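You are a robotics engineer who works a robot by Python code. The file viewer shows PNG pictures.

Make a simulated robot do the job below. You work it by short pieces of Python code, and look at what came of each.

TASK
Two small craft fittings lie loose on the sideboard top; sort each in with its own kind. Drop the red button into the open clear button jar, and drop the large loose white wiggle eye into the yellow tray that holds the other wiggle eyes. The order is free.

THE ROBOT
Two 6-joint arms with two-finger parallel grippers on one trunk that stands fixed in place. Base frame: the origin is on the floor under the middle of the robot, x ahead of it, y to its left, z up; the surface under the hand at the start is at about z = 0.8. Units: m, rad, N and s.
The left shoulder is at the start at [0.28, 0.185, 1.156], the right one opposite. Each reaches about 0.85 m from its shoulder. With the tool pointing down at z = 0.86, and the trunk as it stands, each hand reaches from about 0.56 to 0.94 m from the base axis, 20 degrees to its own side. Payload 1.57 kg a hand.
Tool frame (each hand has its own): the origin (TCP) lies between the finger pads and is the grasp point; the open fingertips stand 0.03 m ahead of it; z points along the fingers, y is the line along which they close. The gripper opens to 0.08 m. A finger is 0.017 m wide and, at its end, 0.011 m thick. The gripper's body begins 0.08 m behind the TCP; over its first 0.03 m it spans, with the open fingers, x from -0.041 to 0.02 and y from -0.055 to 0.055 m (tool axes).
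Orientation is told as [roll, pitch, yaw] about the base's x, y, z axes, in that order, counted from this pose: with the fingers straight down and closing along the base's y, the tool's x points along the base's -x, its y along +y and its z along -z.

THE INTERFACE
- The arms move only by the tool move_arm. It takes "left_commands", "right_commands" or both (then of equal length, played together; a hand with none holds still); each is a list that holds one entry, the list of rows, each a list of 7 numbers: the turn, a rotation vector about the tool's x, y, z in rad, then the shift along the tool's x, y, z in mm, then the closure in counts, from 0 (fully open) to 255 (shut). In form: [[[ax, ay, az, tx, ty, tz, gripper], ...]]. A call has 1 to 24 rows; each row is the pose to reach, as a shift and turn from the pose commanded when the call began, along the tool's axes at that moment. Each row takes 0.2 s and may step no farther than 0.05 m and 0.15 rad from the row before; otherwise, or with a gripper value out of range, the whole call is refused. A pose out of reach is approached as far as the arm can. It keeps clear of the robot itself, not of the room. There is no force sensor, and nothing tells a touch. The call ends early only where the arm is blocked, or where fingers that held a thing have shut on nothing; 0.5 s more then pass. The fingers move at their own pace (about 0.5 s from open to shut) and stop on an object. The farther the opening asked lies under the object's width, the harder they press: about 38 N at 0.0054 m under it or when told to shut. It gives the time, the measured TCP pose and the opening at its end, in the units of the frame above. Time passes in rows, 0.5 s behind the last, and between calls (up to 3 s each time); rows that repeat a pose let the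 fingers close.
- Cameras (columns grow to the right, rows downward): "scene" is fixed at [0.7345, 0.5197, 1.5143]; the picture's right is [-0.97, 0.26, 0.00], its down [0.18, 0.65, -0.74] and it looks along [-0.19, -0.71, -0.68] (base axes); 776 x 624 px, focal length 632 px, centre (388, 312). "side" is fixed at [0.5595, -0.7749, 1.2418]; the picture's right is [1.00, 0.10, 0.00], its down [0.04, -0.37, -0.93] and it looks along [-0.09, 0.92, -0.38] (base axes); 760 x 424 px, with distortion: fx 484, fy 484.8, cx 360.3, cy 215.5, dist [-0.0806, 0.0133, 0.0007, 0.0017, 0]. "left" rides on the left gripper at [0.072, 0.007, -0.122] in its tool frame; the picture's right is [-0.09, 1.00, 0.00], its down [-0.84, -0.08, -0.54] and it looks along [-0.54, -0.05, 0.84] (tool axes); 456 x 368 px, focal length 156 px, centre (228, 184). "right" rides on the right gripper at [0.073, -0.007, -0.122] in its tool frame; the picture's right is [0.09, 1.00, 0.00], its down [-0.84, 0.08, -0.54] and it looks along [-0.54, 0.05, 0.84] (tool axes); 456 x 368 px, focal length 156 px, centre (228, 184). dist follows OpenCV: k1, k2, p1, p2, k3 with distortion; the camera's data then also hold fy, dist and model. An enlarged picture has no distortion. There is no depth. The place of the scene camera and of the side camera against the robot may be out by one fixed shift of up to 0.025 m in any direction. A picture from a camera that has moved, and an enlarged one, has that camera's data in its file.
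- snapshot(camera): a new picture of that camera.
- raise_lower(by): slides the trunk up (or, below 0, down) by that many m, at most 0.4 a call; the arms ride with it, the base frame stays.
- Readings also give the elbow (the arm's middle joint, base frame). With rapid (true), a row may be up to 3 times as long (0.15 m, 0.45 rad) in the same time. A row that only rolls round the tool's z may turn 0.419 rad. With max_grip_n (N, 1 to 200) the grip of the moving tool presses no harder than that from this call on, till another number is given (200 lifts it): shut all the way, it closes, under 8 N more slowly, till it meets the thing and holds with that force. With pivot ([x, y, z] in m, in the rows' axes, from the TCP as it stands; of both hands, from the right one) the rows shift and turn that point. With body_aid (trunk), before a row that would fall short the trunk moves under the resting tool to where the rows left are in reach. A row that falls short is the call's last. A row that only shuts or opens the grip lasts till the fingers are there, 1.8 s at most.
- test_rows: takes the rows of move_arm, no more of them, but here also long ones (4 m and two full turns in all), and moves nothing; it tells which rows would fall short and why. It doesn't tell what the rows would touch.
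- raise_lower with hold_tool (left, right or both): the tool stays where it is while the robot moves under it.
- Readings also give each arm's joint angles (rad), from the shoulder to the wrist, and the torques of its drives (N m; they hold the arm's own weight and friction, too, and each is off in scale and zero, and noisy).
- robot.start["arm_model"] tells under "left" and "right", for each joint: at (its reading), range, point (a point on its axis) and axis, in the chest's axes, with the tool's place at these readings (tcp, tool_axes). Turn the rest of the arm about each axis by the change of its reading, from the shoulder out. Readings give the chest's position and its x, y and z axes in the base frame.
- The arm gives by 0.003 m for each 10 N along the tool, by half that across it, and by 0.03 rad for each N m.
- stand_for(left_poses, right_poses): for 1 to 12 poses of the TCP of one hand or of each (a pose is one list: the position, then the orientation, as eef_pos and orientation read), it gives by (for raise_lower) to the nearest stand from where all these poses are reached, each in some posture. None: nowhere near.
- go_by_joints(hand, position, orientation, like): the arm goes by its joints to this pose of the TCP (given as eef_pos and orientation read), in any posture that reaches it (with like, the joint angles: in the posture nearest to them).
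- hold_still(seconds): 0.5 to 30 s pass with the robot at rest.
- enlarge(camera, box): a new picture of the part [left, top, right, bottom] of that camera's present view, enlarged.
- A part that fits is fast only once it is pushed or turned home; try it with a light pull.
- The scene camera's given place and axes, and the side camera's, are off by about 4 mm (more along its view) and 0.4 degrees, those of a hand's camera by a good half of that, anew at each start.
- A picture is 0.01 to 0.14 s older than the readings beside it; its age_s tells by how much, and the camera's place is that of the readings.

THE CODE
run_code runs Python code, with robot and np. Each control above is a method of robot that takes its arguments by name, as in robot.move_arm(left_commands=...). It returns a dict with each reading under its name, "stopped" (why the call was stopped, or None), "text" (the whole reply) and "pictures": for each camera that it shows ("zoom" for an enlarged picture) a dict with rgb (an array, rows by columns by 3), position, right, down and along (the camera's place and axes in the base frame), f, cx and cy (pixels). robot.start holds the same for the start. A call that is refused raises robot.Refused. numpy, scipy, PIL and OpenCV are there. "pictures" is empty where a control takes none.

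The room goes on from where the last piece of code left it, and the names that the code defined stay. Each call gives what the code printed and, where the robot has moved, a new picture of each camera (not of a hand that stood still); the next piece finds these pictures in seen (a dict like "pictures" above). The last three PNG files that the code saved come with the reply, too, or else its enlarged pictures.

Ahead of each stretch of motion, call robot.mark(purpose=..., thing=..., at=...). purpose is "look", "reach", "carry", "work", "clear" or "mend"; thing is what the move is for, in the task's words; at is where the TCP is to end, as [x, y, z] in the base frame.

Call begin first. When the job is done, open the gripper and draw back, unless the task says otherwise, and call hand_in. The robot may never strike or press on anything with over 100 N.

Request:
begin()

```text
The code runs in /workdir/runs/start0.
t: 0.0
left_eef_pos: [0.557, 0.246, 1.1588]
left_orientation: [-0.001, 0.0, 0.001]
left_width: 0.0801
left_joint angles: [0.218, -0.08, 0.0, 2.131, 0.0, 1.091, -0.216]
left_joint torques: [-0.08, -5.96, 0.23, -5.4, -0.02, 0.02, -0.01]
left_elbow: [0.2918, 0.1875, 1.4854]
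right_eef_pos: [0.5331, -0.305, 1.1973]
right_orientation: [0.0, 0.0, -0.001]
right_width: 0.0802
right_joint angles: [0.445, -0.127, 0.0, 2.042, 0.0, 1.229, -0.445]
right_joint torques: [-0.12, -5.53, 0.17, -5.24, 0.04, -0.03, -0.03]
right_elbow: [0.2713, -0.1834, 1.4861]
trunk travel left (down, up): [-0.751, 0.239]
chest position: [0.2802, 0.0003, 1.1557]
chest axes: [[1.0, 0.0, -0.0001], [0.0, 1.0, 0.0], [0.0001, 0.0, 1.0]]
at 0 s; pictures: scene, right, left, side
```

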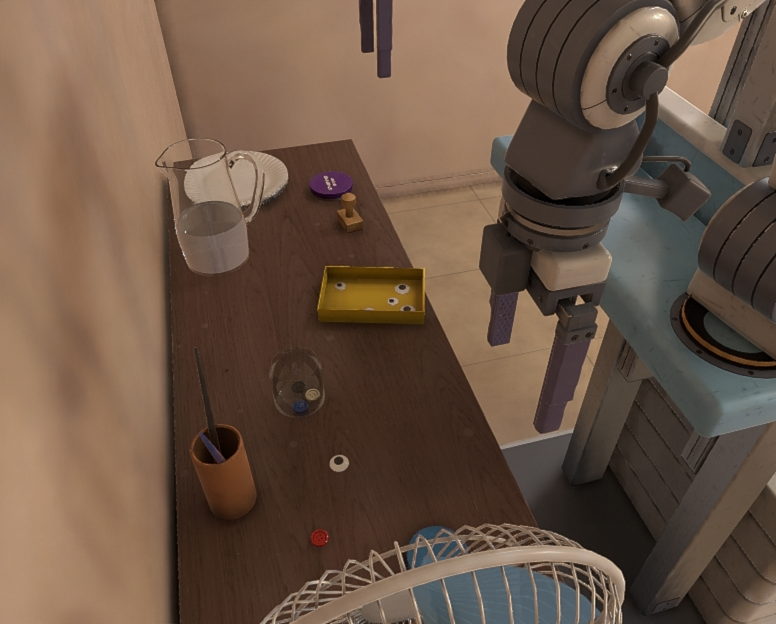

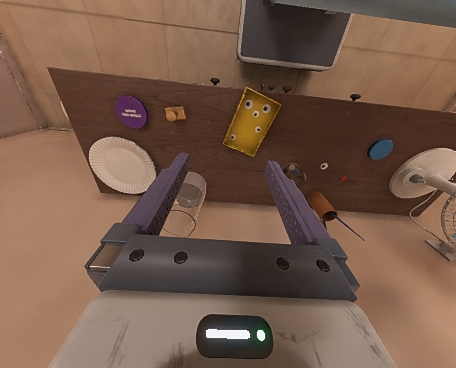

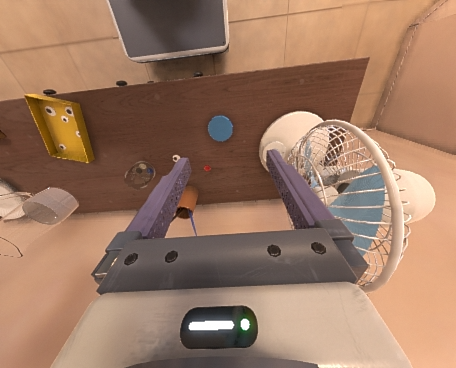

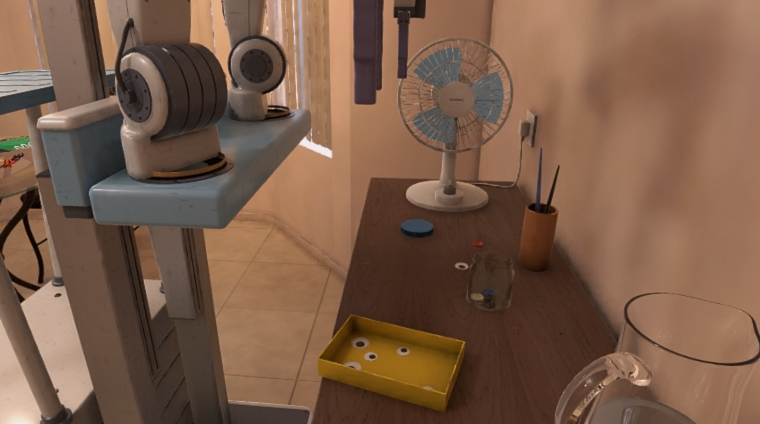

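```python
print(robot.start.keys())
for k,v in robot.start['pictures'].items():
    print(k,{a:(b if a!='rgb' else b.shape) for a,b in v.items()})
print(robot.start['arm_model'])
a=robot.enlarge(camera='scene',box=[240,330,400,560])
b=robot.enlarge(camera='side',box=[430,225,550,325])
c=robot.enlarge(camera='left',box=[115,125,235,205])
for r in (a,b,c):
    print({a:(b if a!='rgb' else b.shape) for a,b in r['pictures']['zoom'].items()})
```

```text
dict_keys(['stopped', 'text', 't', 'left_eef_pos', 'left_orientation', 'left_width', 'left_joint angles', 'left_joint torques', 'left_elbow', 'right_eef_pos', 'right_orientation', 'right_width', 'right_joint angles', 'right_joint torques', 'right_elbow', 'trunk travel left (down, up)', 'chest position', 'chest axes', 'pictures', 'arm_model'])
scene {'position': array([0.7345, 0.5197, 1.5143]), 'right': array([-0.9654,  0.2607,  0.    ]), 'down': array([ 0.1767,  0.6541, -0.7354]), 'along': array([-0.1918, -0.71  , -0.6776]), 'f': 631.9, 'cx': 388.0, 'cy': 312.0, 'age_s': 0.048, 'rgb': (624, 776, 3)}
right {'position': array([ 0.459 , -0.3119,  1.318 ]), 'right': array([-0.0914,  0.9959, -0.0014]), 'down': array([0.8375, 0.0776, 0.5409]), 'along': array([ 0.5387,  0.0482, -0.8411]), 'f': 156.4, 'cx': 228.0, 'cy': 184.0, 'age_s': 0.05, 'rgb': (368, 456, 3)}
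left {'position': array([0.4857, 0.2525, 1.2798]), 'right': array([9.310e-02, 9.956e-01, 6.000e-04]), 'down': array([ 0.8377, -0.0787,  0.5405]), 'along': array([ 0.5382, -0.0498, -0.8413]), 'f': 156.4, 'cx': 228.0, 'cy': 184.0, 'age_s': 0.035, 'rgb': (368, 456, 3)}
side {'position': array([ 0.5595, -0.7749,  1.2418]), 'right': array([0.9954, 0.0963, 0.    ]), 'down': array([ 0.0362, -0.3745, -0.9265]), 'along': array([-0.0892,  0.9222, -0.3762]), 'f': 484.0, 'cx': 360.3, 'cy': 215.5, 'fy': 484.8, 'dist': array([-0.0806,  0.0133,  0.0007,  0.0017,  0.    ]), 'model': 'radial', 'age_s': 0.043, 'rgb': (424, 760, 3)}
{'left': {'at': [0.21729, -0.08063, 0.0, 2.1314, -0.00017, 1.09083, -0.21729], 'range': [[-1.95477, 1.95477], [-0.31416, 2.70526], [0.0, 0.0], [0.03491, 2.56563], [-2.86234, 2.86234], [-2.00713, 2.00713], [-3.00197, 3.00197]], 'point': [[-0.0001, 0.185, -0.0999], [-0.0001, 0.185, 0.0001], [-0.0078, 0.1833, 0.0984], [0.0086, 0.1869, 0.3305], [0.1054, 0.2083, 0.3189], [0.277, 0.2462, 0.2275], [0.277, 0.2462, 0.1575]], 'axis': [[-0.0001, 0.0, 1.0], [-0.2156, 0.9765, 0.0], [0.0, 0.0, 0.0], [-0.2156, 0.9765, 0.0], [-0.8662, -0.1912, 0.4617], [-0.2155, 0.9765, 0.0001], [0.0, -0.0001, 1.0]], 'slides': [False, False, False, False, False, False, False], 'tcp': [0.277, 0.2462, 0.0025], 'tool_axes': [[-1.0, 0.0, 0.0], [0.0, 1.0, 0.0001], [0.0, 0.0001, -1.0]]}, 'right': {'at': [0.44488, -0.12811, 0.0, 2.04134, -0.00017, 1.22854, -0.44488], 'range': [[-1.95477, 1.95477], [-0.31416, 2.70526], [0.0, 0.0], [0.03491, 2.56563], [-2.86234, 2.86234], [-2.00713, 2.00713], [-3.00197, 3.00197]], 'point': [[-0.0001, -0.185, -0.0999], [-0.0001, -0.185, 0.0001], [-0.0114, -0.1796, 0.0979], [-0.0062, -0.1821, 0.3306], [0.0838, -0.225, 0.3327], [0.2523, -0.3053, 0.2662], [0.2523, -0.3053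, 0.1962]], 'axis': [[0.0001, 0.0, -1.0], [0.4304, 0.9027, 0.0], [0.0, 0.0, 0.0], [0.4304, 0.9027, 0.0], [0.8503, -0.4054, -0.3357], [0.4303, 0.9027, -0.0001], [0.0, -0.0001, -1.0]], 'slides': [False, False, False, False, False, False, False], 'tcp': [0.2523, -0.3054, 0.0412], 'tool_axes': [[-1.0, 0.0, 0.0], [0.0, 1.0, -0.0001], [0.0, -0.0001, -1.0]]}}
{'position': array([0.7345, 0.5197, 1.5143]), 'right': array([-0.9654,  0.2607,  0.    ]), 'down': array([ 0.1767,  0.6541, -0.7354]), 'along': array([-0.1918, -0.71  , -0.6776]), 'f': 1714.4, 'cx': 572.5, 'cy': -48.8, 'age_s': 0.048, 'rgb': (624, 776, 3)}
{'position': array([ 0.5595, -0.7749,  1.2418]), 'right': array([0.9954, 0.0963, 0.    ]), 'down': array([ 0.0362, -0.3745, -0.9265]), 'along': array([-0.0892,  0.9222, -0.3762]), 'f': 2011.0, 'cx': -164.6, 'cy': -39.4, 'age_s': 0.043, 'rgb': (422, 760, 3)}
{'position': array([0.4857, 0.2525, 1.2798]), 'right': array([9.310e-02, 9.956e-01, 6.000e-04]), 'down': array([ 0.8377, -0.0787,  0.5405]), 'along': array([ 0.5382, -0.0498, -0.8413]), 'f': 594.2, 'cx': 429.4, 'cy': 256.2, 'age_s': 0.035, 'rgb': (368, 456, 3)}
at 0 s; pictures: 002_zoom.png, 003_zoom.png, 004_zoom.png
```

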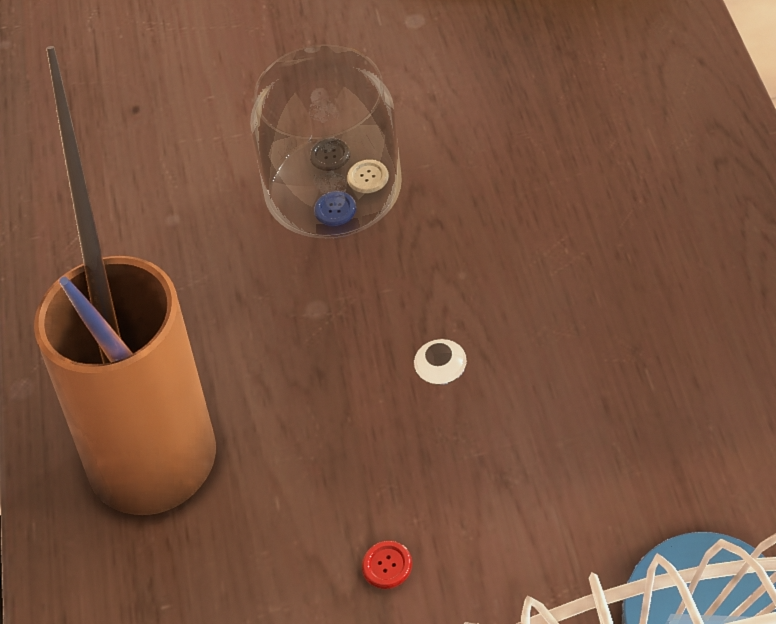

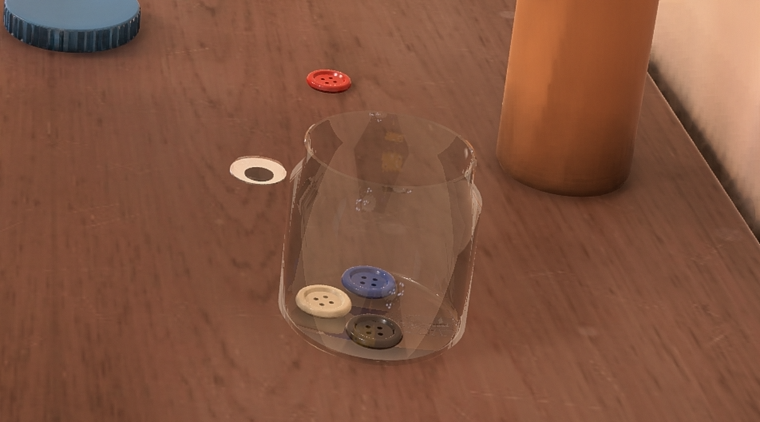

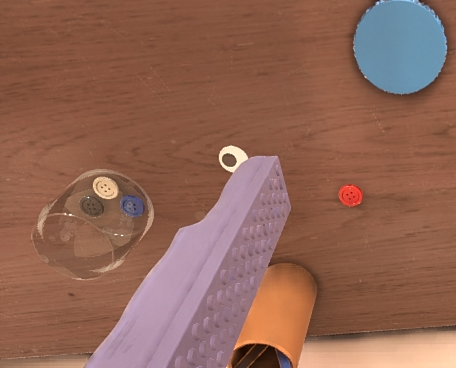

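```python
from PIL import Image
Z={'scene':a['pictures']['zoom'],'side':b['pictures']['zoom'],'left':c['pictures']['zoom']}
def ray(p,u,v):
    d=p['along']+p['right']*(u-p['cx'])/p['f']+p['down']*(v-p['cy'])/p.get('fy',p['f'])
    return np.array(p['position']),d/np.linalg.norm(d)
def tri(rs):
    A=np.zeros((3,3));B=np.zeros(3)
    for o,d in rs:
        M=np.eye(3)-np.outer(d,d);A+=M;B+=M@o
    x=np.linalg.solve(A,B)
    return x.round(4),[round(float(np.linalg.norm(np.cross(x-o,d))),4) for o,d in rs]
def onz(p,u,v,z):
    o,d=ray(p,u,v);return (o+d*(z-o[2])/d[2]).round(4)
def zoom(cam,box): return robot.enlarge(camera=cam,box=box)['pictures']['zoom']
Z['right']=zoom('right',[270,125,400,225])
Z['right2']=zoom('right',[200,80,305,165])
Z['left2']=zoom('left',[10,85,120,175])
```

```text
at 0 s; pictures: 005_zoom.png, 006_zoom.png, 007_zoom.png
```

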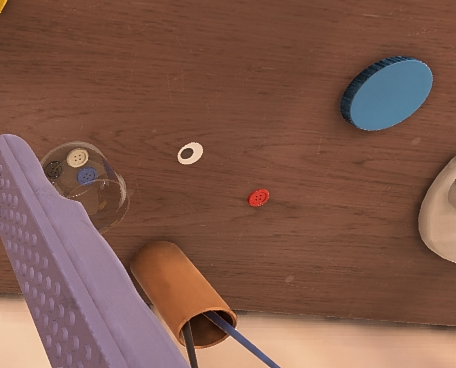

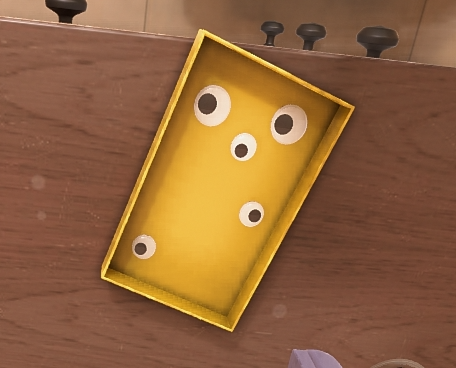

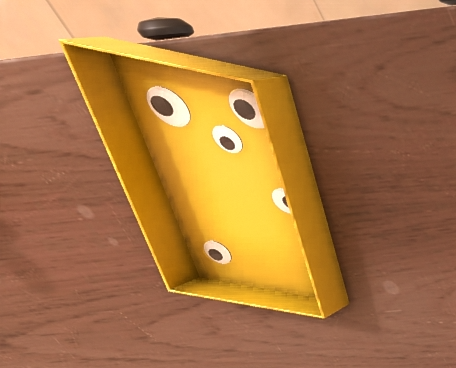

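```python
pts={'button':{'scene':(387,564),'side':(329,80),'left':(350,195),'right':(259,198)},
'eye':{'scene':(440,361),'side':(258,170),'left':(233.5,159),'right':(190.5,153)},
'blue':{'scene':(335,208),'side':(368.5,281),'left':(132,206),'right':(86.5,175)},
'cream':{'scene':(367.5,176),'side':(323.5,300),'left':(106,187),'right':(77.5,158)},
}
for n,d in pts.items():
    print(n,'hand',tri([ray(Z[k],*d[k]) for k in('left','right')]),'fixed',tri([ray(Z[k],*d[k]) for k in('scene','side')]))
for l,r in [((61,40),(201,30)),((253,81),(354,107)),((323,317),(233,331)),((168,291),(102,276)),((227,138),(244,146)),((217,251),(144,246))]:
    print(tri([ray(Z['left2'],*l),ray(Z['right2'],*r)]))
Z['sb']=zoom('side',[445,232,497,278])
Z['sc']=zoom('scene',[300,445,370,555])
```

```text
button hand (array([0.7235, 0.1588, 0.8004]), [0.0026, 0.0026]) fixed (array([0.7162, 0.1436, 0.813 ]), [0.0003, 0.0003])
eye hand (array([0.6795, 0.0631, 0.7982]), [0.0018, 0.0018]) fixed (array([0.6725, 0.0473, 0.8116]), [0.0003, 0.0003])
blue hand (array([ 0.7135, -0.0392,  0.8025]), [0.0013, 0.0013]) fixed (array([ 0.7062, -0.0542,  0.8167]), [0.0003, 0.0003])
cream hand (array([ 0.6937, -0.0553,  0.8028]), [0.0021, 0.0021]) fixed (array([ 0.6863, -0.0708,  0.8168]), [0.0003, 0.0003])
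(array([ 0.462 , -0.2631,  0.8245]), [0.0004, 0.0004])
(array([ 0.4947, -0.1576,  0.8264]), [0.0007, 0.0007])
(array([ 0.6553, -0.208 ,  0.8261]), [0.0011, 0.0011])
(array([ 0.6227, -0.3124,  0.8256]), [0.0001, 0.0001])
(array([ 0.5275, -0.2201,  0.8023]), [0.0008, 0.0008])
(array([ 0.6038, -0.2824,  0.8012]), [0.0008, 0.0008])
at 0 s; pictures: 008_zoom.png, 009_zoom.png
```

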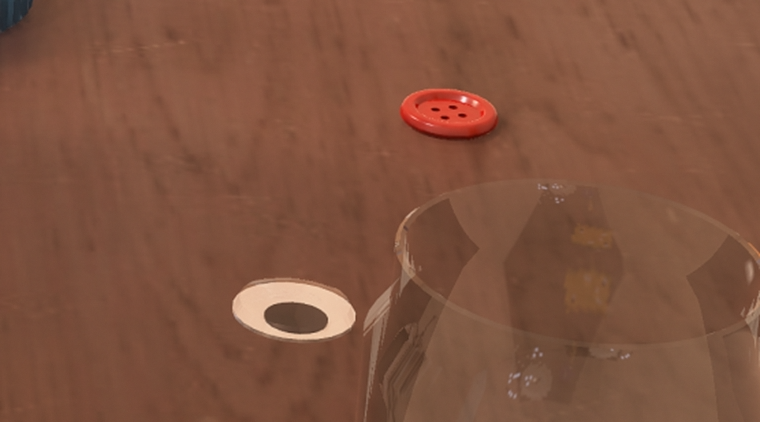

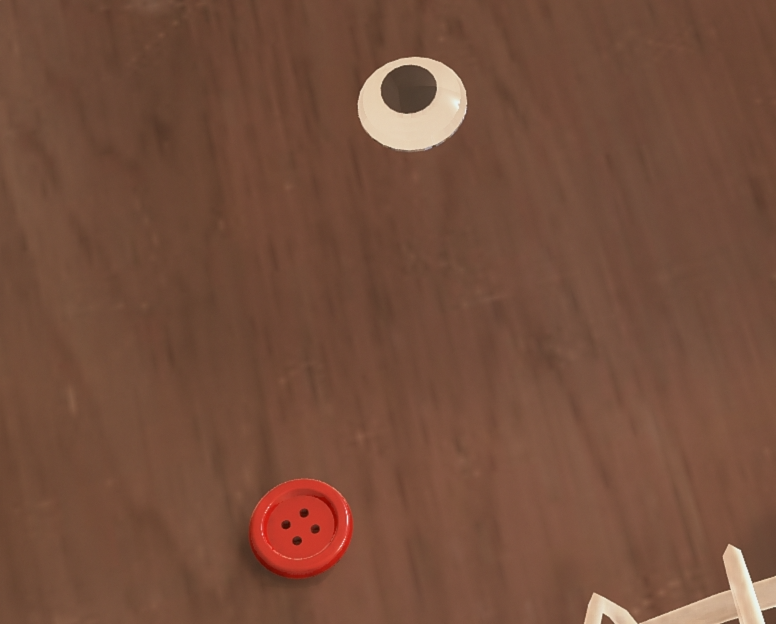

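```python
Z['sf']=zoom('scene',[465,280,625,450])
Z['df']=zoom('side',[330,20,450,115])
Z['sf2']=zoom('scene',[330,0,430,90])
```

```text
at 0 s; pictures: 010_zoom.png, 011_zoom.png, 012_zoom.png
```

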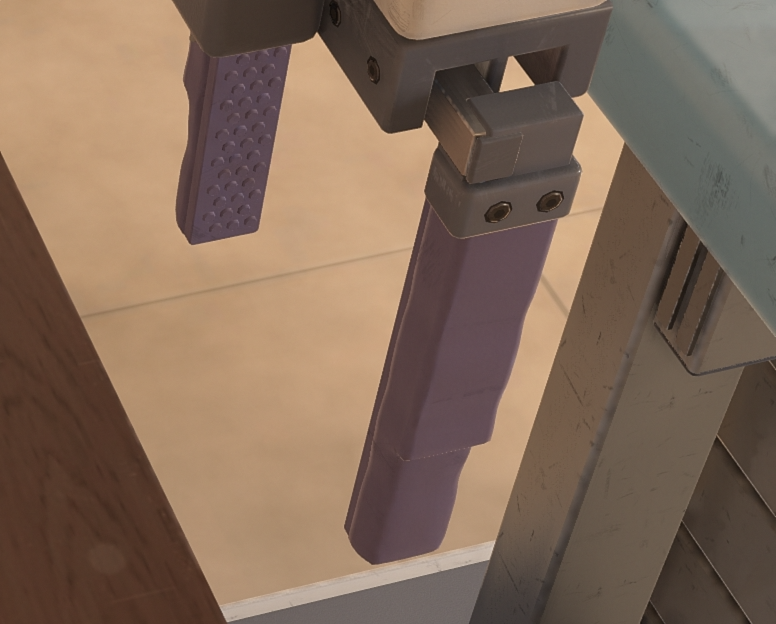

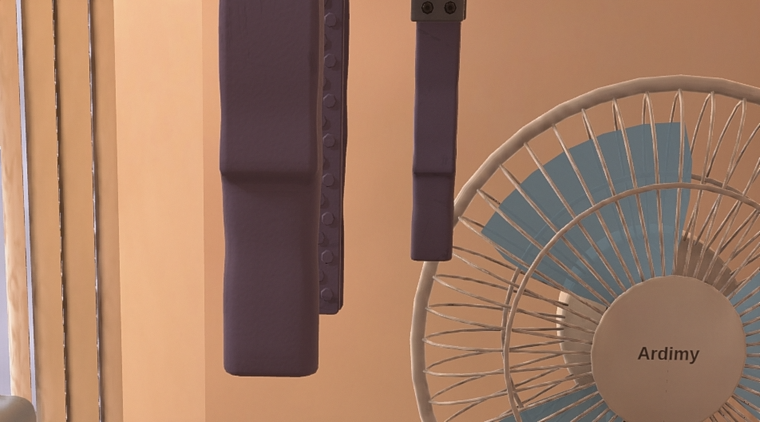

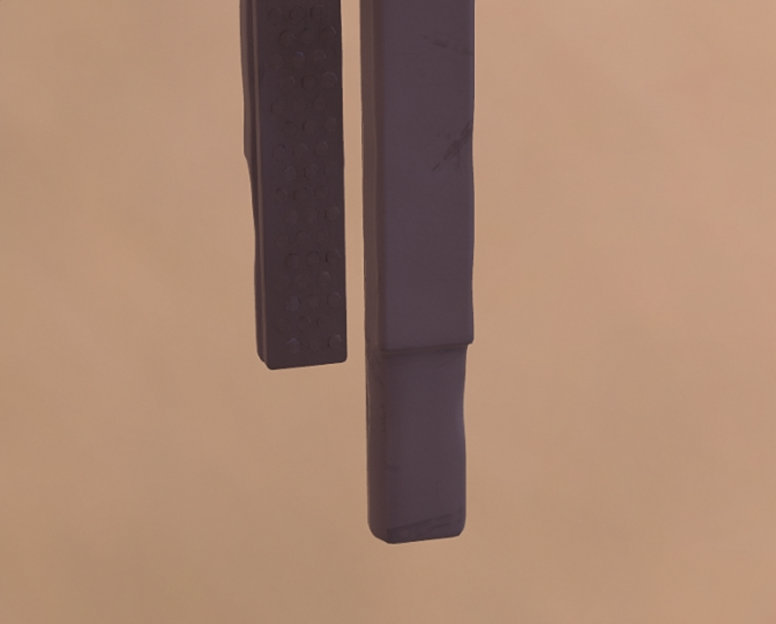

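```python
import cv2
def proj(p,X):
    d=np.array(X)-p['position'];z=d@p['along']
    return np.array([p['cx']+p['f']*(d@p['right'])/z,p['cy']+p.get('fy',p['f'])*(d@p['down'])/z])
L=np.array(robot.start['left_eef_pos']);R=np.array(robot.start['right_eef_pos'])
off=np.array([0.0072,0.0155,-0.0135])
for k,X,uv in [('sf',L+[0,-.04,-.03],(225,238)),('sf',L+[0,.051,-.03],(406,558)),('sf2',R+[0,-.04,-.03],(307,366)),('sf2',R+[0,.051,-.03],(425,540)),('df',R+[0,-.051,-.03],(270,377)),('df',L+[0,-.051,-.03],(430,262))]:
    o,d=ray(Z[k],*uv);e=(X-off)-o;e=e-d*(e@d)
    print(k,proj(Z[k],X-off).round(1),uv,e.round(4))
Z['s_all']=zoom('scene',[150,320,400,540]); Z['d_all']=zoom('side',[380,130,600,330]); Z['fan']=zoom('side',[370,20,560,230])
```

```text
sf [223.3 231.4] (225, 238) [ 0.0001 -0.0012  0.001 ]
sf [402.  549.9] (406, 558) [ 0.0003 -0.0015  0.0008]
sf2 [305.4 356.8] (307, 366) [ 0.0002 -0.0007  0.0017]
sf2 [420.4 531.2] (425, 540) [ 0.0008 -0.0008  0.0015]
df [278.7 353.5] (270, 377) [0.0016 0.0008 0.0043]
df [437.4 252.2] (430, 262) [0.0031 0.0005 0.0041]
at 0 s; pictures: 013_zoom.png, 014_zoom.png, 015_zoom.png
```

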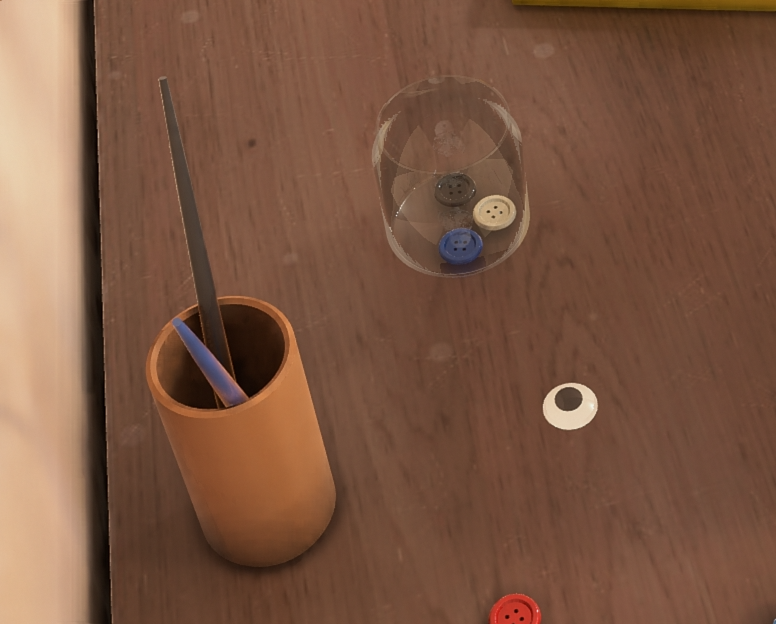

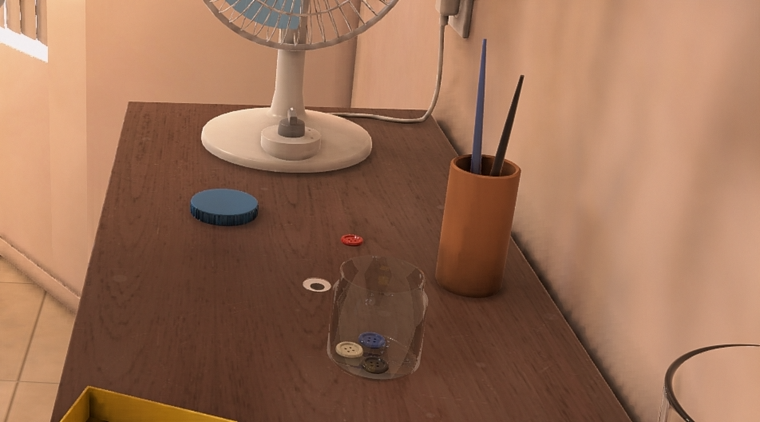

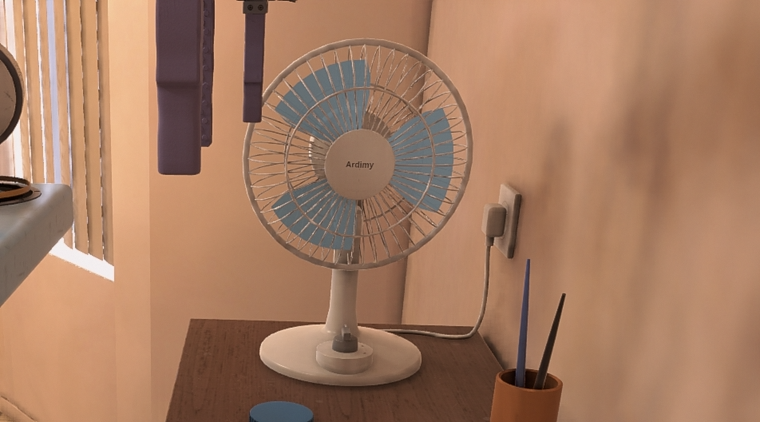

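```python
off=np.array([0.008,0.0155,-0.0115])
def tf(a,b):
    x,e=tri([ray(Z['s_all'],*a),ray(Z['d_all'],*b)]);return (x+off).round(4),e
print('black tip',tf((163,78),(521,75)),'blue tip',tf((177,321),(484,39)),'cup top',tf((221,357),(485,167)))
print('jar rim',tf((443,125),(382,274)))
for uv in [(377,125),(510,125),(443,75),(443,173)]: print(onz(Z['s_all'],*uv,tf((443,125),(382,274))[0][2]-off[2])+off)
print('fan base',onz(Z['fan'],340,355,0.815)+off, 'lid',onz(Z['d_all'],224,203,0.825)+off)
S=robot.start['pictures']
print('fan hub',tri([(ray(Z['fan'],360,164)[0]+off,ray(Z['fan'],360,164)[1]),(ray(S['scene'],383,607)[0]+off,ray(S['scene'],383,607)[1])]))
print('fan top',tri([(ray(Z['fan'],364,40)[0]+off,ray(Z['fan'],364,40)[1]),(ray(S['scene'],445,568)[0]+off,ray(S['scene'],445,568)[1])]))
for uv in [(97,50),(110,600)]:print('back edge',onz(Z['s_all'],*uv,.81)+off)
for uv in [(352,140),(538,527)]:print('front edge',onz(S['scene'],*uv,.81)+off)
print('pitcher',onz(S['scene'],217,250,.81)+off)
print(robot.stand_for(left_poses=[[.724,.159,.83,0,0,0],[.68,.063,.83,0,0,0],[.712,-.05,.92,0,0,0],[.57,-.23,.86,0,0,-.6]]))
print(robot.stand_for(left_poses=[[.724,.159,.83,0,0,0],[.712,-.05,.92,0,0,0]],right_poses=[[.68,.063,.83,0,0,0],[.57,-.23,.86,0,0,0]]))
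```

```text
black tip (array([0.8179, 0.0228, 1.0129]), [0.0009, 0.0009]) blue tip (array([0.8184, 0.1392, 1.0125]), [0.001, 0.001]) cup top (array([0.8184, 0.0809, 0.913 ]), [0.0007, 0.0007])
jar rim (array([ 0.7129, -0.0565,  0.874 ]), [0.0005, 0.0005])
[ 0.7436 -0.0647  0.874 ]
[ 0.6826 -0.0483  0.874 ]
[ 0.7082 -0.0895  0.874 ]
[ 0.718  -0.0266  0.874 ]
fan base [0.6781 0.4412 0.8035] lid [0.5974 0.2109 0.8135]
fan hub (array([0.6884, 0.3611, 1.0637]), [0.0104, 0.0104])
fan top (array([0.6768, 0.4028, 1.1962]), [0.0006, 0.0006])
back edge [ 0.8866 -0.2338  0.7985]
back edge [0.8874 0.1051 0.7985]
front edge [ 0.4697 -0.7967  0.7985]
front edge [0.4686 0.2122 0.7985]
pitcher [ 0.8031 -0.4475  0.7985]
{'stopped': None, 'text': 'by: 0.0', 'by': 0.0, 'pictures': {}}
{'stopped': None, 'text': 'by: 0.0', 'by': 0.0, 'pictures': {}}
at 0 s; pictures: scene, side
```

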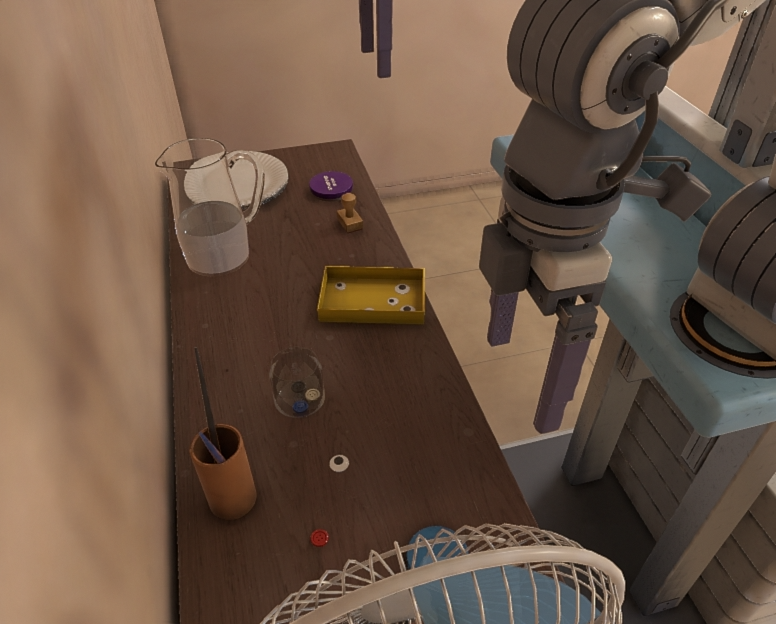

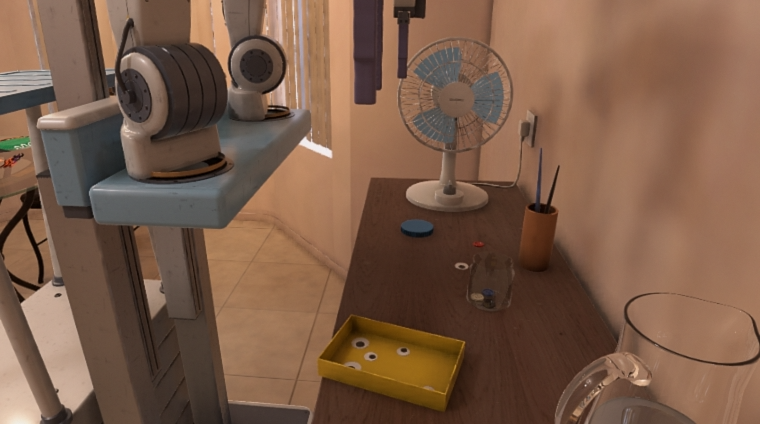

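```python
from scipy.spatial.transform import Rotation as Ro
from scipy.interpolate import BSpline
R0=np.diag([-1.,1,-1])
def Rm(rpy): return Ro.from_euler('xyz',rpy).as_matrix()@R0
cmd={'left':dict(p=np.array([0.5572,0.2462,1.1585]),R=Rm([0,0,0]),g=0.),'right':dict(p=np.array([0.5328,-0.3052,1.1971]),R=Rm([0,0,0]),g=0.)}
def G(w): return float(np.clip(255*(1-w/0.08),0,255))
def plan(h,ctrl,n,rpy=None,g=None,gspan=(0,1)):
    c=cmd[h];P=np.array([c['p']]+[np.array(q,float) for q in ctrl]);k=min(2,len(P)-1)
    t=np.r_[[0]*k,np.linspace(0,1,len(P)-k+1),[1]*k]
    Q=BSpline(t,P,k)(np.linspace(0,1,600));s=np.r_[0,np.cumsum(np.linalg.norm(np.diff(Q,axis=0),axis=1))]
    R1=c['R'] if rpy is None else Rm(rpy);rv=Ro.from_matrix(c['R'].T@R1).as_rotvec();g1=c['g'] if g is None else g
    rows=[];W=[]
    for i in range(1,n+1):
        u=i/n;e=(1-np.cos(np.pi*u))/2
        p=np.array([np.interp(e*s[-1],s,Q[:,j]) for j in range(3)]) if s[-1]>1e-9 else P[-1]
        gu=np.clip((u-gspan[0])/(gspan[1]-gspan[0]),0,1)
        rows.append([float(x) for x in np.r_[rv*e,c['R'].T@(p-c['p'])*1000]]+[int(round(c['g']+(g1-c['g'])*gu))]);W.append(p)
    return dict(h=h,rows=rows,end=dict(p=P[-1],R=R1,g=g1),W=np.array(W))
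def go(*pl,**kw):
    r=robot.move_arm(**{p['h']+'_commands':[p['rows']] for p in pl},**kw)
    for p in pl: cmd[p['h']]=p['end']
    print(r['text']);print('stopped',r['stopped']);return r
def test(*pl): print(robot.test_rows(**{p['h']+'_commands':[p['rows']] for p in pl})['text'])
p=plan('left',[[0.70,0.159,1.03],[0.724,0.159,0.865]],13,g=G(0.044))
t=robot.test_rows(left_commands=[p['rows']]);print(t)
```

```text
{'stopped': None, 'text': 'every row is in reach', 'every row is in reach': '', 'pictures': {}}
at 0 s; pictures: scene, side
```

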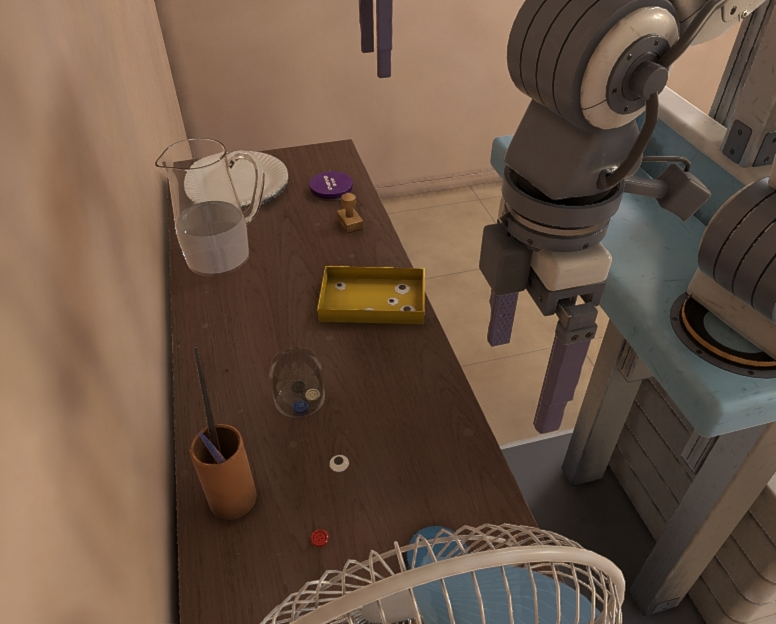

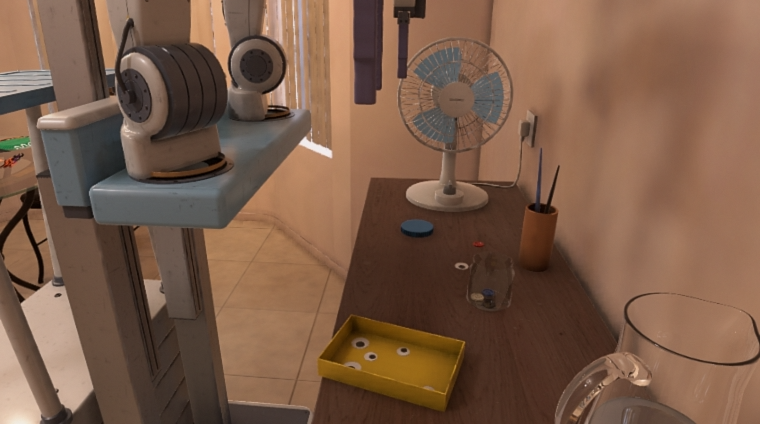

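```python
robot.mark(purpose='reach',thing='red button',at=[0.724,0.159,0.83])
r=go(p)
Z['l1']=zoom('left',[178,100,278,180]);Z['s1']=zoom('scene',[265,470,375,570]);Z['d1']=zoom('side',[435,208,525,258])
```

```text
t: 3.0
left_eef_pos: [0.7234, 0.1596, 0.8656]
left_orientation: [0.001, 0.002, 0.001]
left_width: 0.0443
left_joint angles: [-0.059, 0.899, 0.0, 1.765, -0.003, 0.482, 0.061]
left_joint torques: [-0.44, -16.27, 0.26, -3.29, 0.0, -0.06, 0.01]
left_elbow: [0.5592, 0.1709, 1.3334]
right_eef_pos: [0.5332, -0.305, 1.1972]
right_orientation: [0.0, 0.0, -0.001]
right_width: 0.0802
right_joint angles: [0.445, -0.127, 0.0, 2.042, 0.0, 1.229, -0.445]
right_joint torques: [0.06, -4.87, 0.02, -5.46, 0.02, -0.02, 0.01]
right_elbow: [0.2713, -0.1834, 1.4861]
left joints allow a turn about the tool's z of: [2.967, -2.967]
trunk travel left (down, up): [-0.751, 0.239]
chest position: [0.2802, 0.0003, 1.1557]
chest axes: [[1.0, 0.0, -0.0001], [0.0, 1.0, 0.0], [0.0001, 0.0, 1.0]]
stopped None
at 3 s; pictures: scene, left, side, 022_zoom.png, 023_zoom.png, 024_zoom.png
```

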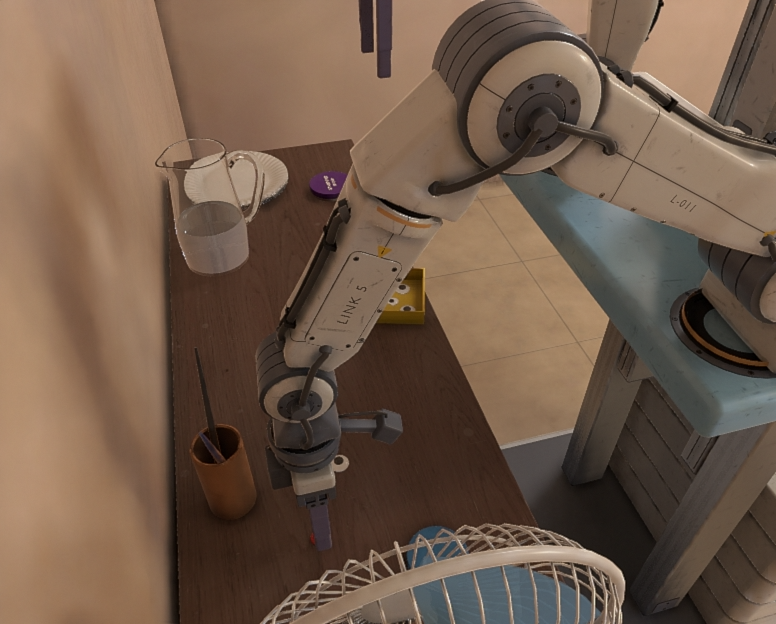

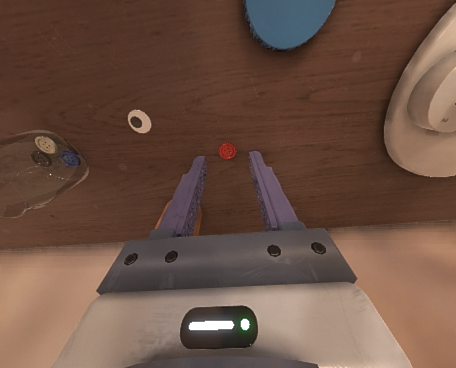

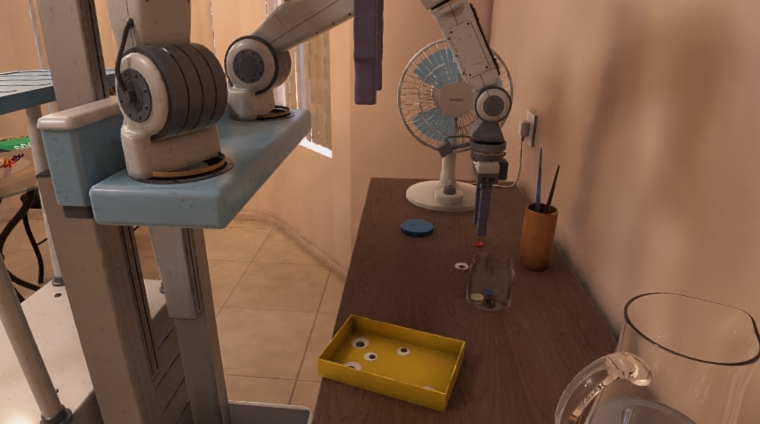

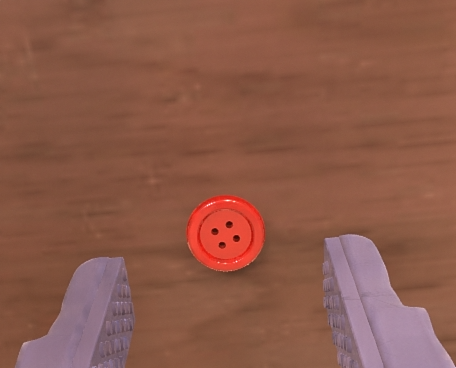

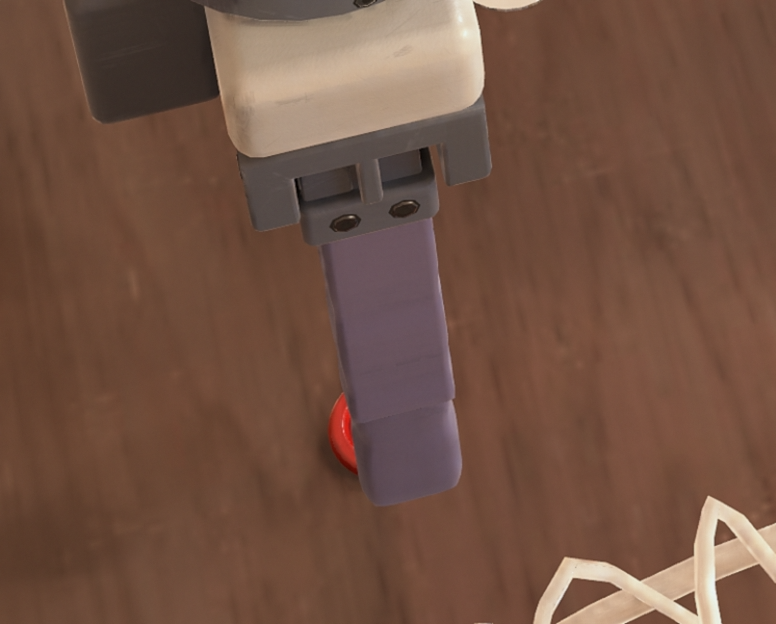

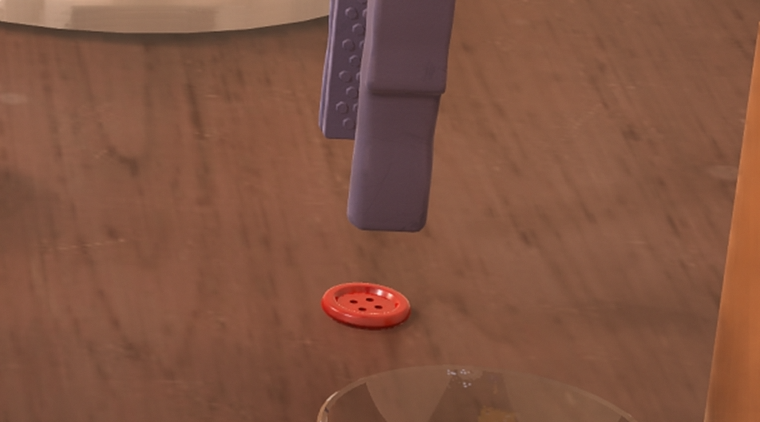

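```python
print(Z['l1']['position'],seen['left']['position'],r['pictures']['left']['position'] if r['pictures'] else None)
T=np.array(r['left_eef_pos']);w=r['left_width']
def corr(p,X,uv):
    o,d=ray(p,*uv);e=(X-off)-o;return off+e-d*(e@d)
cs=corr(Z['s1'],T+[0,w/2+.0105,-.03],(417,499));cd=corr(Z['d1'],T+[0,-w/2-.0105,-.03],(386,231));cd2=corr(Z['d1'],T+[-.0075,w/2,-.03],(328,138))
print(cs,cd,cd2)
def sh(rr,c): return (rr[0]+c,rr[1])
print('btn',tri([sh(ray(Z['sc'],301.5,528),cs),sh(ray(Z['d1'],366,305),cd)]))
print('eye',tri([sh(ray(Z['sc'],412.5,104),cs),sh(ray(Z['sb'],294,311),cd)]))
print('btn l',[onz(Z['l1'],226,233,z) for z in (.798,.802,.806)])
print('btn l+side',tri([ray(Z['l1'],226,233),sh(ray(Z['d1'],366,305),cd)]))
for s in(-1,1):print(proj(Z['l1'],T+[-.0085,s*w/2,-.03]))
Z['l2']=zoom('left',[100,90,175,150]);Z['l3']=zoom('left',[0,120,120,225])
```

```text
[0.6516 0.1664 0.9878] [0.6516 0.1664 0.9878] None
[ 0.0088073   0.01502446 -0.01128007] [ 0.01010869  0.0152311  -0.01128252] [ 0.00957989  0.01522415 -0.01157027]
btn (array([0.7255, 0.1586, 0.8013]), [0.0004, 0.0004])
eye (array([0.6819, 0.0624, 0.7999]), [0.0004, 0.0004])
btn l [array([0.7234, 0.1596, 0.798 ]), array([0.7219, 0.1598, 0.802 ]), array([0.7204, 0.1599, 0.806 ])]
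btn l+side (array([0.7245, 0.1597, 0.8002]), [0.0017, 0.0017])
[126.29951889 265.88016987]
[319.89185972 248.61838438]
at 3 s; pictures: 026_zoom.png, 027_zoom.png
```

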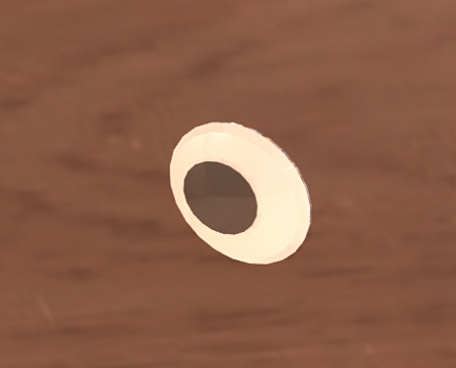

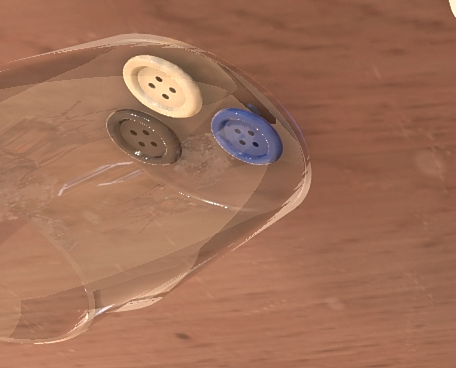

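```python
robot.mark(purpose='reach',thing='red button',at=[0.7257,0.1588,0.830])
r=go(plan('left',[[0.7257,0.1586,0.85],[0.7257,0.1586,0.8298]],5))
Z['l4']=zoom('left',[178,120,278,200]);Z['s4']=zoom('scene',[265,490,375,590]);Z['d4']=zoom('side',[435,218,525,268])
```

```text
t: 4.4
left_eef_pos: [0.7248, 0.1584, 0.8308]
left_orientation: [0.001, 0.002, 0.001]
left_width: 0.0443
left_joint angles: [-0.059, 0.991, 0.0, 1.726, -0.003, 0.426, 0.061]
left_joint torques: [-0.06, -16.34, 0.26, -3.28, 0.04, -0.12, -0.05]
left_elbow: [0.5755, 0.1675, 1.3049]
right_eef_pos: [0.5332, -0.305, 1.1972]
right_orientation: [0.0, 0.0, -0.001]
right_width: 0.0802
right_joint angles: [0.445, -0.127, 0.0, 2.042, 0.0, 1.229, -0.445]
right_joint torques: [0.14, -5.04, -0.02, -5.41, 0.01, -0.04, -0.02]
right_elbow: [0.2713, -0.1834, 1.4861]
left joints allow a turn about the tool's z of: [2.967, -2.967]
trunk travel left (down, up): [-0.751, 0.239]
chest position: [0.2802, 0.0003, 1.1557]
chest axes: [[1.0, 0.0, -0.0001], [0.0, 1.0, 0.0], [0.0001, 0.0, 1.0]]
stopped None
at 4 s; pictures: scene, left, side, 029_zoom.png, 030_zoom.png, 031_zoom.png
```

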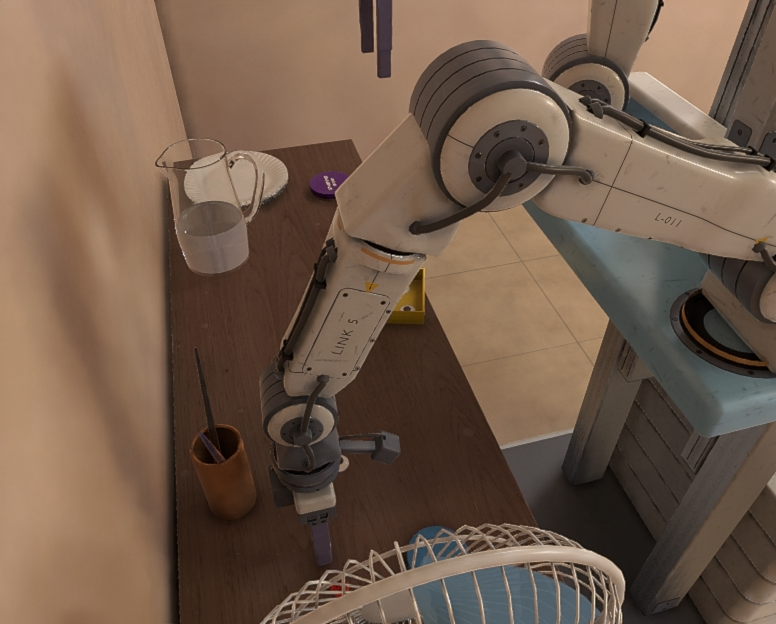

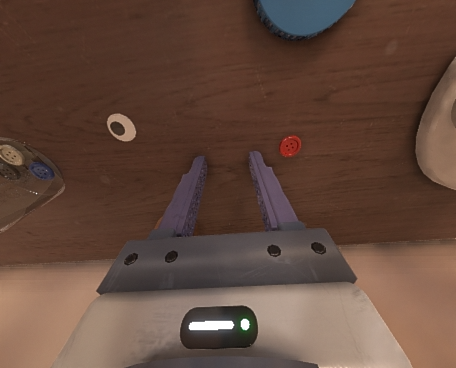

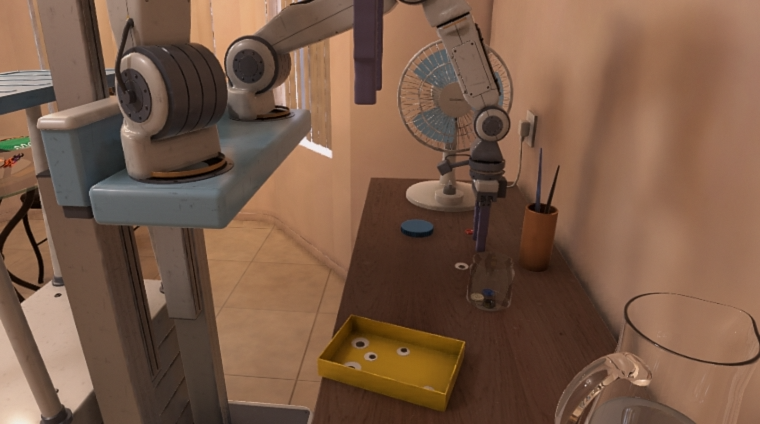

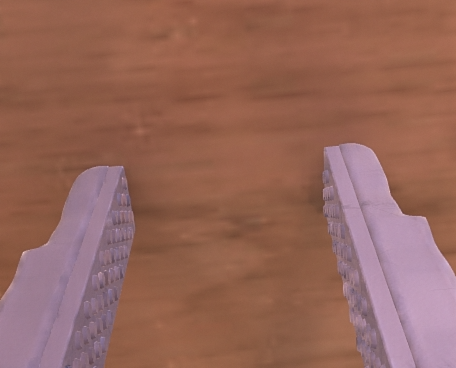

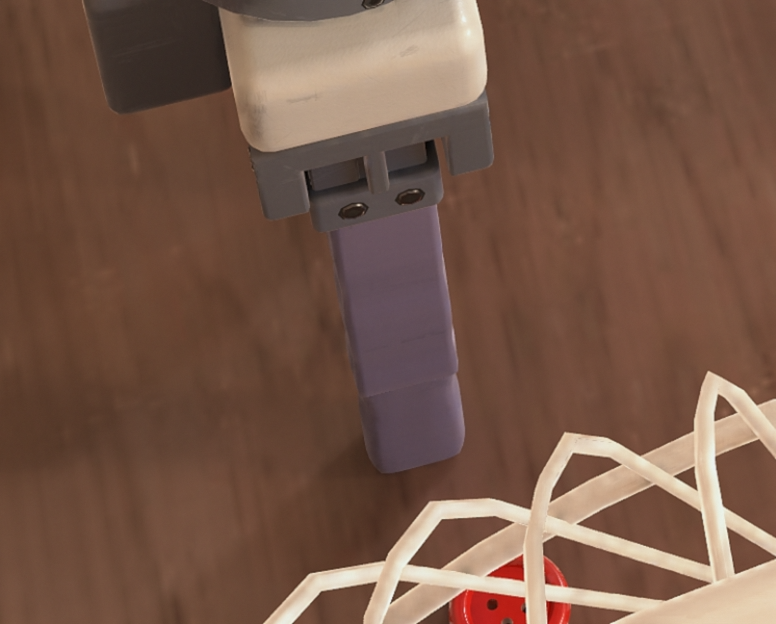

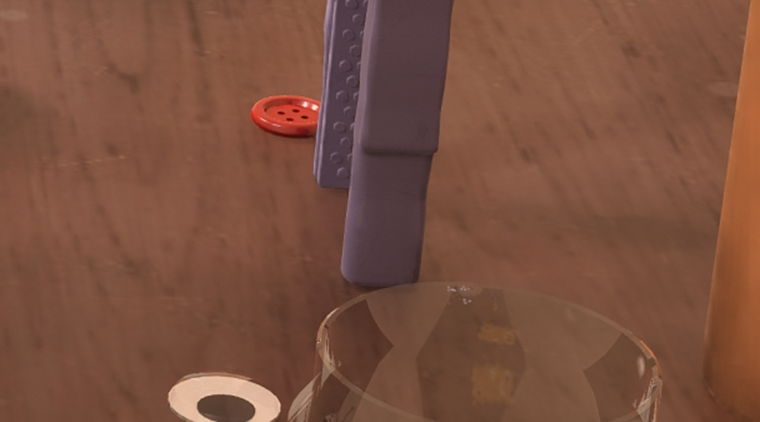

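```python
Z['l5']=zoom('left',[252,116,328,177])
print([onz(Z['l5'],228,184,.8013)])
print(tri([sh(ray(Z['s4'],511,607),cs),sh(ray(Z['d4'],292,115.5),cd)]))
def redc(p):
    im=p['rgb'].astype(int);m=((im[...,0]>1.9*im[...,1])&(im[...,0]>120)).astype(np.uint8)
    cn=max(cv2.findContours(m,cv2.RETR_EXTERNAL,cv2.CHAIN_APPROX_NONE)[0],key=cv2.contourArea);return cv2.fitEllipse(cv2.convexHull(cn))
e=redc(Z['l5']);print(e,onz(Z['l5'],*e[0],.8013))
Z['s5']=zoom('scene',[240,440,640,624]);Z['r5']=zoom('right',[330,130,456,290])
```

```text
[array([0.7109, 0.2232, 0.8013])]
(array([0.7147, 0.2219, 0.8015]), [0.0003, 0.0003])
((226.8754119873047, 181.7667999267578), (118.50774383544922, 144.11241149902344), 50.52455520629883) [0.7105 0.223  0.8013]
at 4 s; pictures: 033_zoom.png, 034_zoom.png, 035_zoom.png
```

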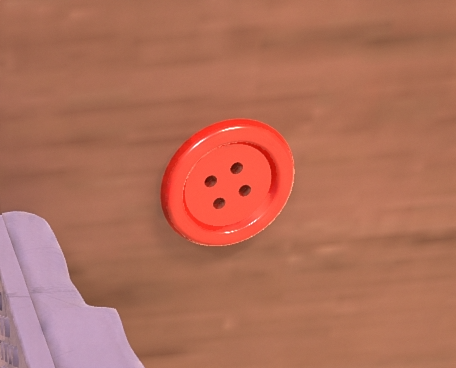

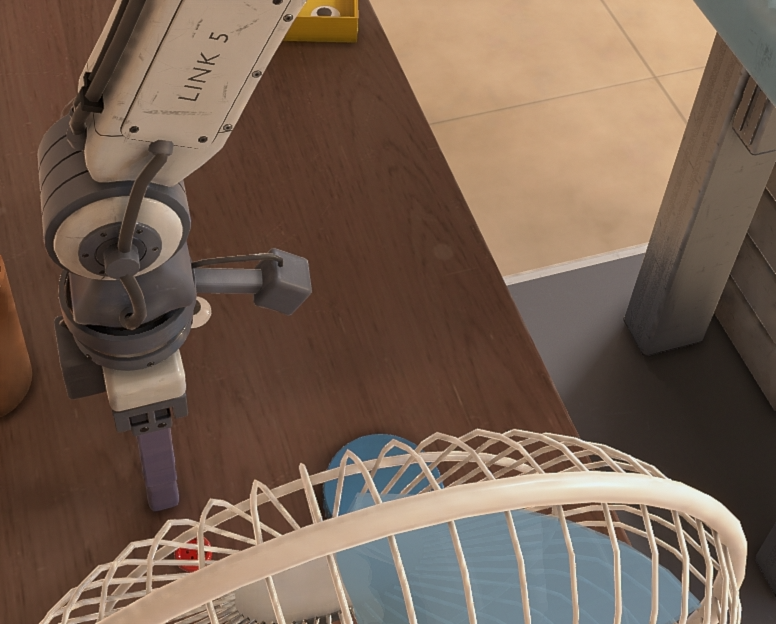

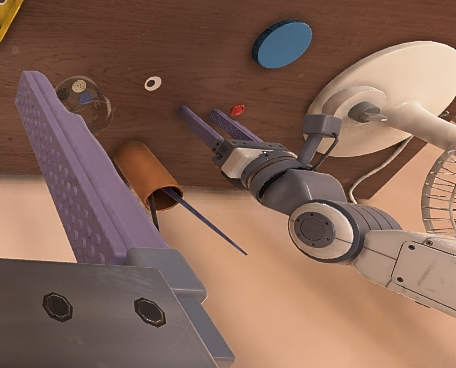

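```python
robot.mark(purpose='mend',thing='red button',at=[0.7148,0.222,0.830])
r=go(plan('left',[[0.7257,0.1586,0.858],[0.7150,0.222,0.862],[0.7152,0.222,0.8293]],9))
Z['l6']=zoom('left',[178,120,278,200]);Z['d6']=zoom('side',[425,205,515,255]);Z['r6']=zoom('right',[325,160,385,208])
```

```text
t: 6.6
left_eef_pos: [0.7153, 0.2224, 0.83]
left_orientation: [-0.001, 0.0, -0.001]
left_width: 0.0443
left_joint angles: [0.087, 0.977, 0.0, 1.77, -0.002, 0.396, -0.087]
left_joint torques: [0.11, -15.3, 0.2, -2.78, 0.04, -0.2, -0.04]
left_elbow: [0.5707, 0.2109, 1.3101]
right_eef_pos: [0.533, -0.305, 1.1973]
right_orientation: [0.0, 0.0, -0.001]
right_width: 0.0802
right_joint angles: [0.445, -0.127, 0.0, 2.042, 0.0, 1.227, -0.445]
right_joint torques: [0.01, -4.97, -0.05, -5.2, 0.02, -0.1, -0.03]
right_elbow: [0.2735, -0.1822, 1.4876]
left joints allow a turn about the tool's z of: [2.793, -2.967]
trunk travel left (down, up): [-0.751, 0.239]
chest position: [0.28, 0.0003, 1.1558]
chest axes: [[1.0, 0.0, 0.0001], [0.0, 1.0, 0.0], [-0.0001, 0.0, 1.0]]
stopped None
at 7 s; pictures: scene, left, side, 037_zoom.png, 038_zoom.png, 039_zoom.png
```

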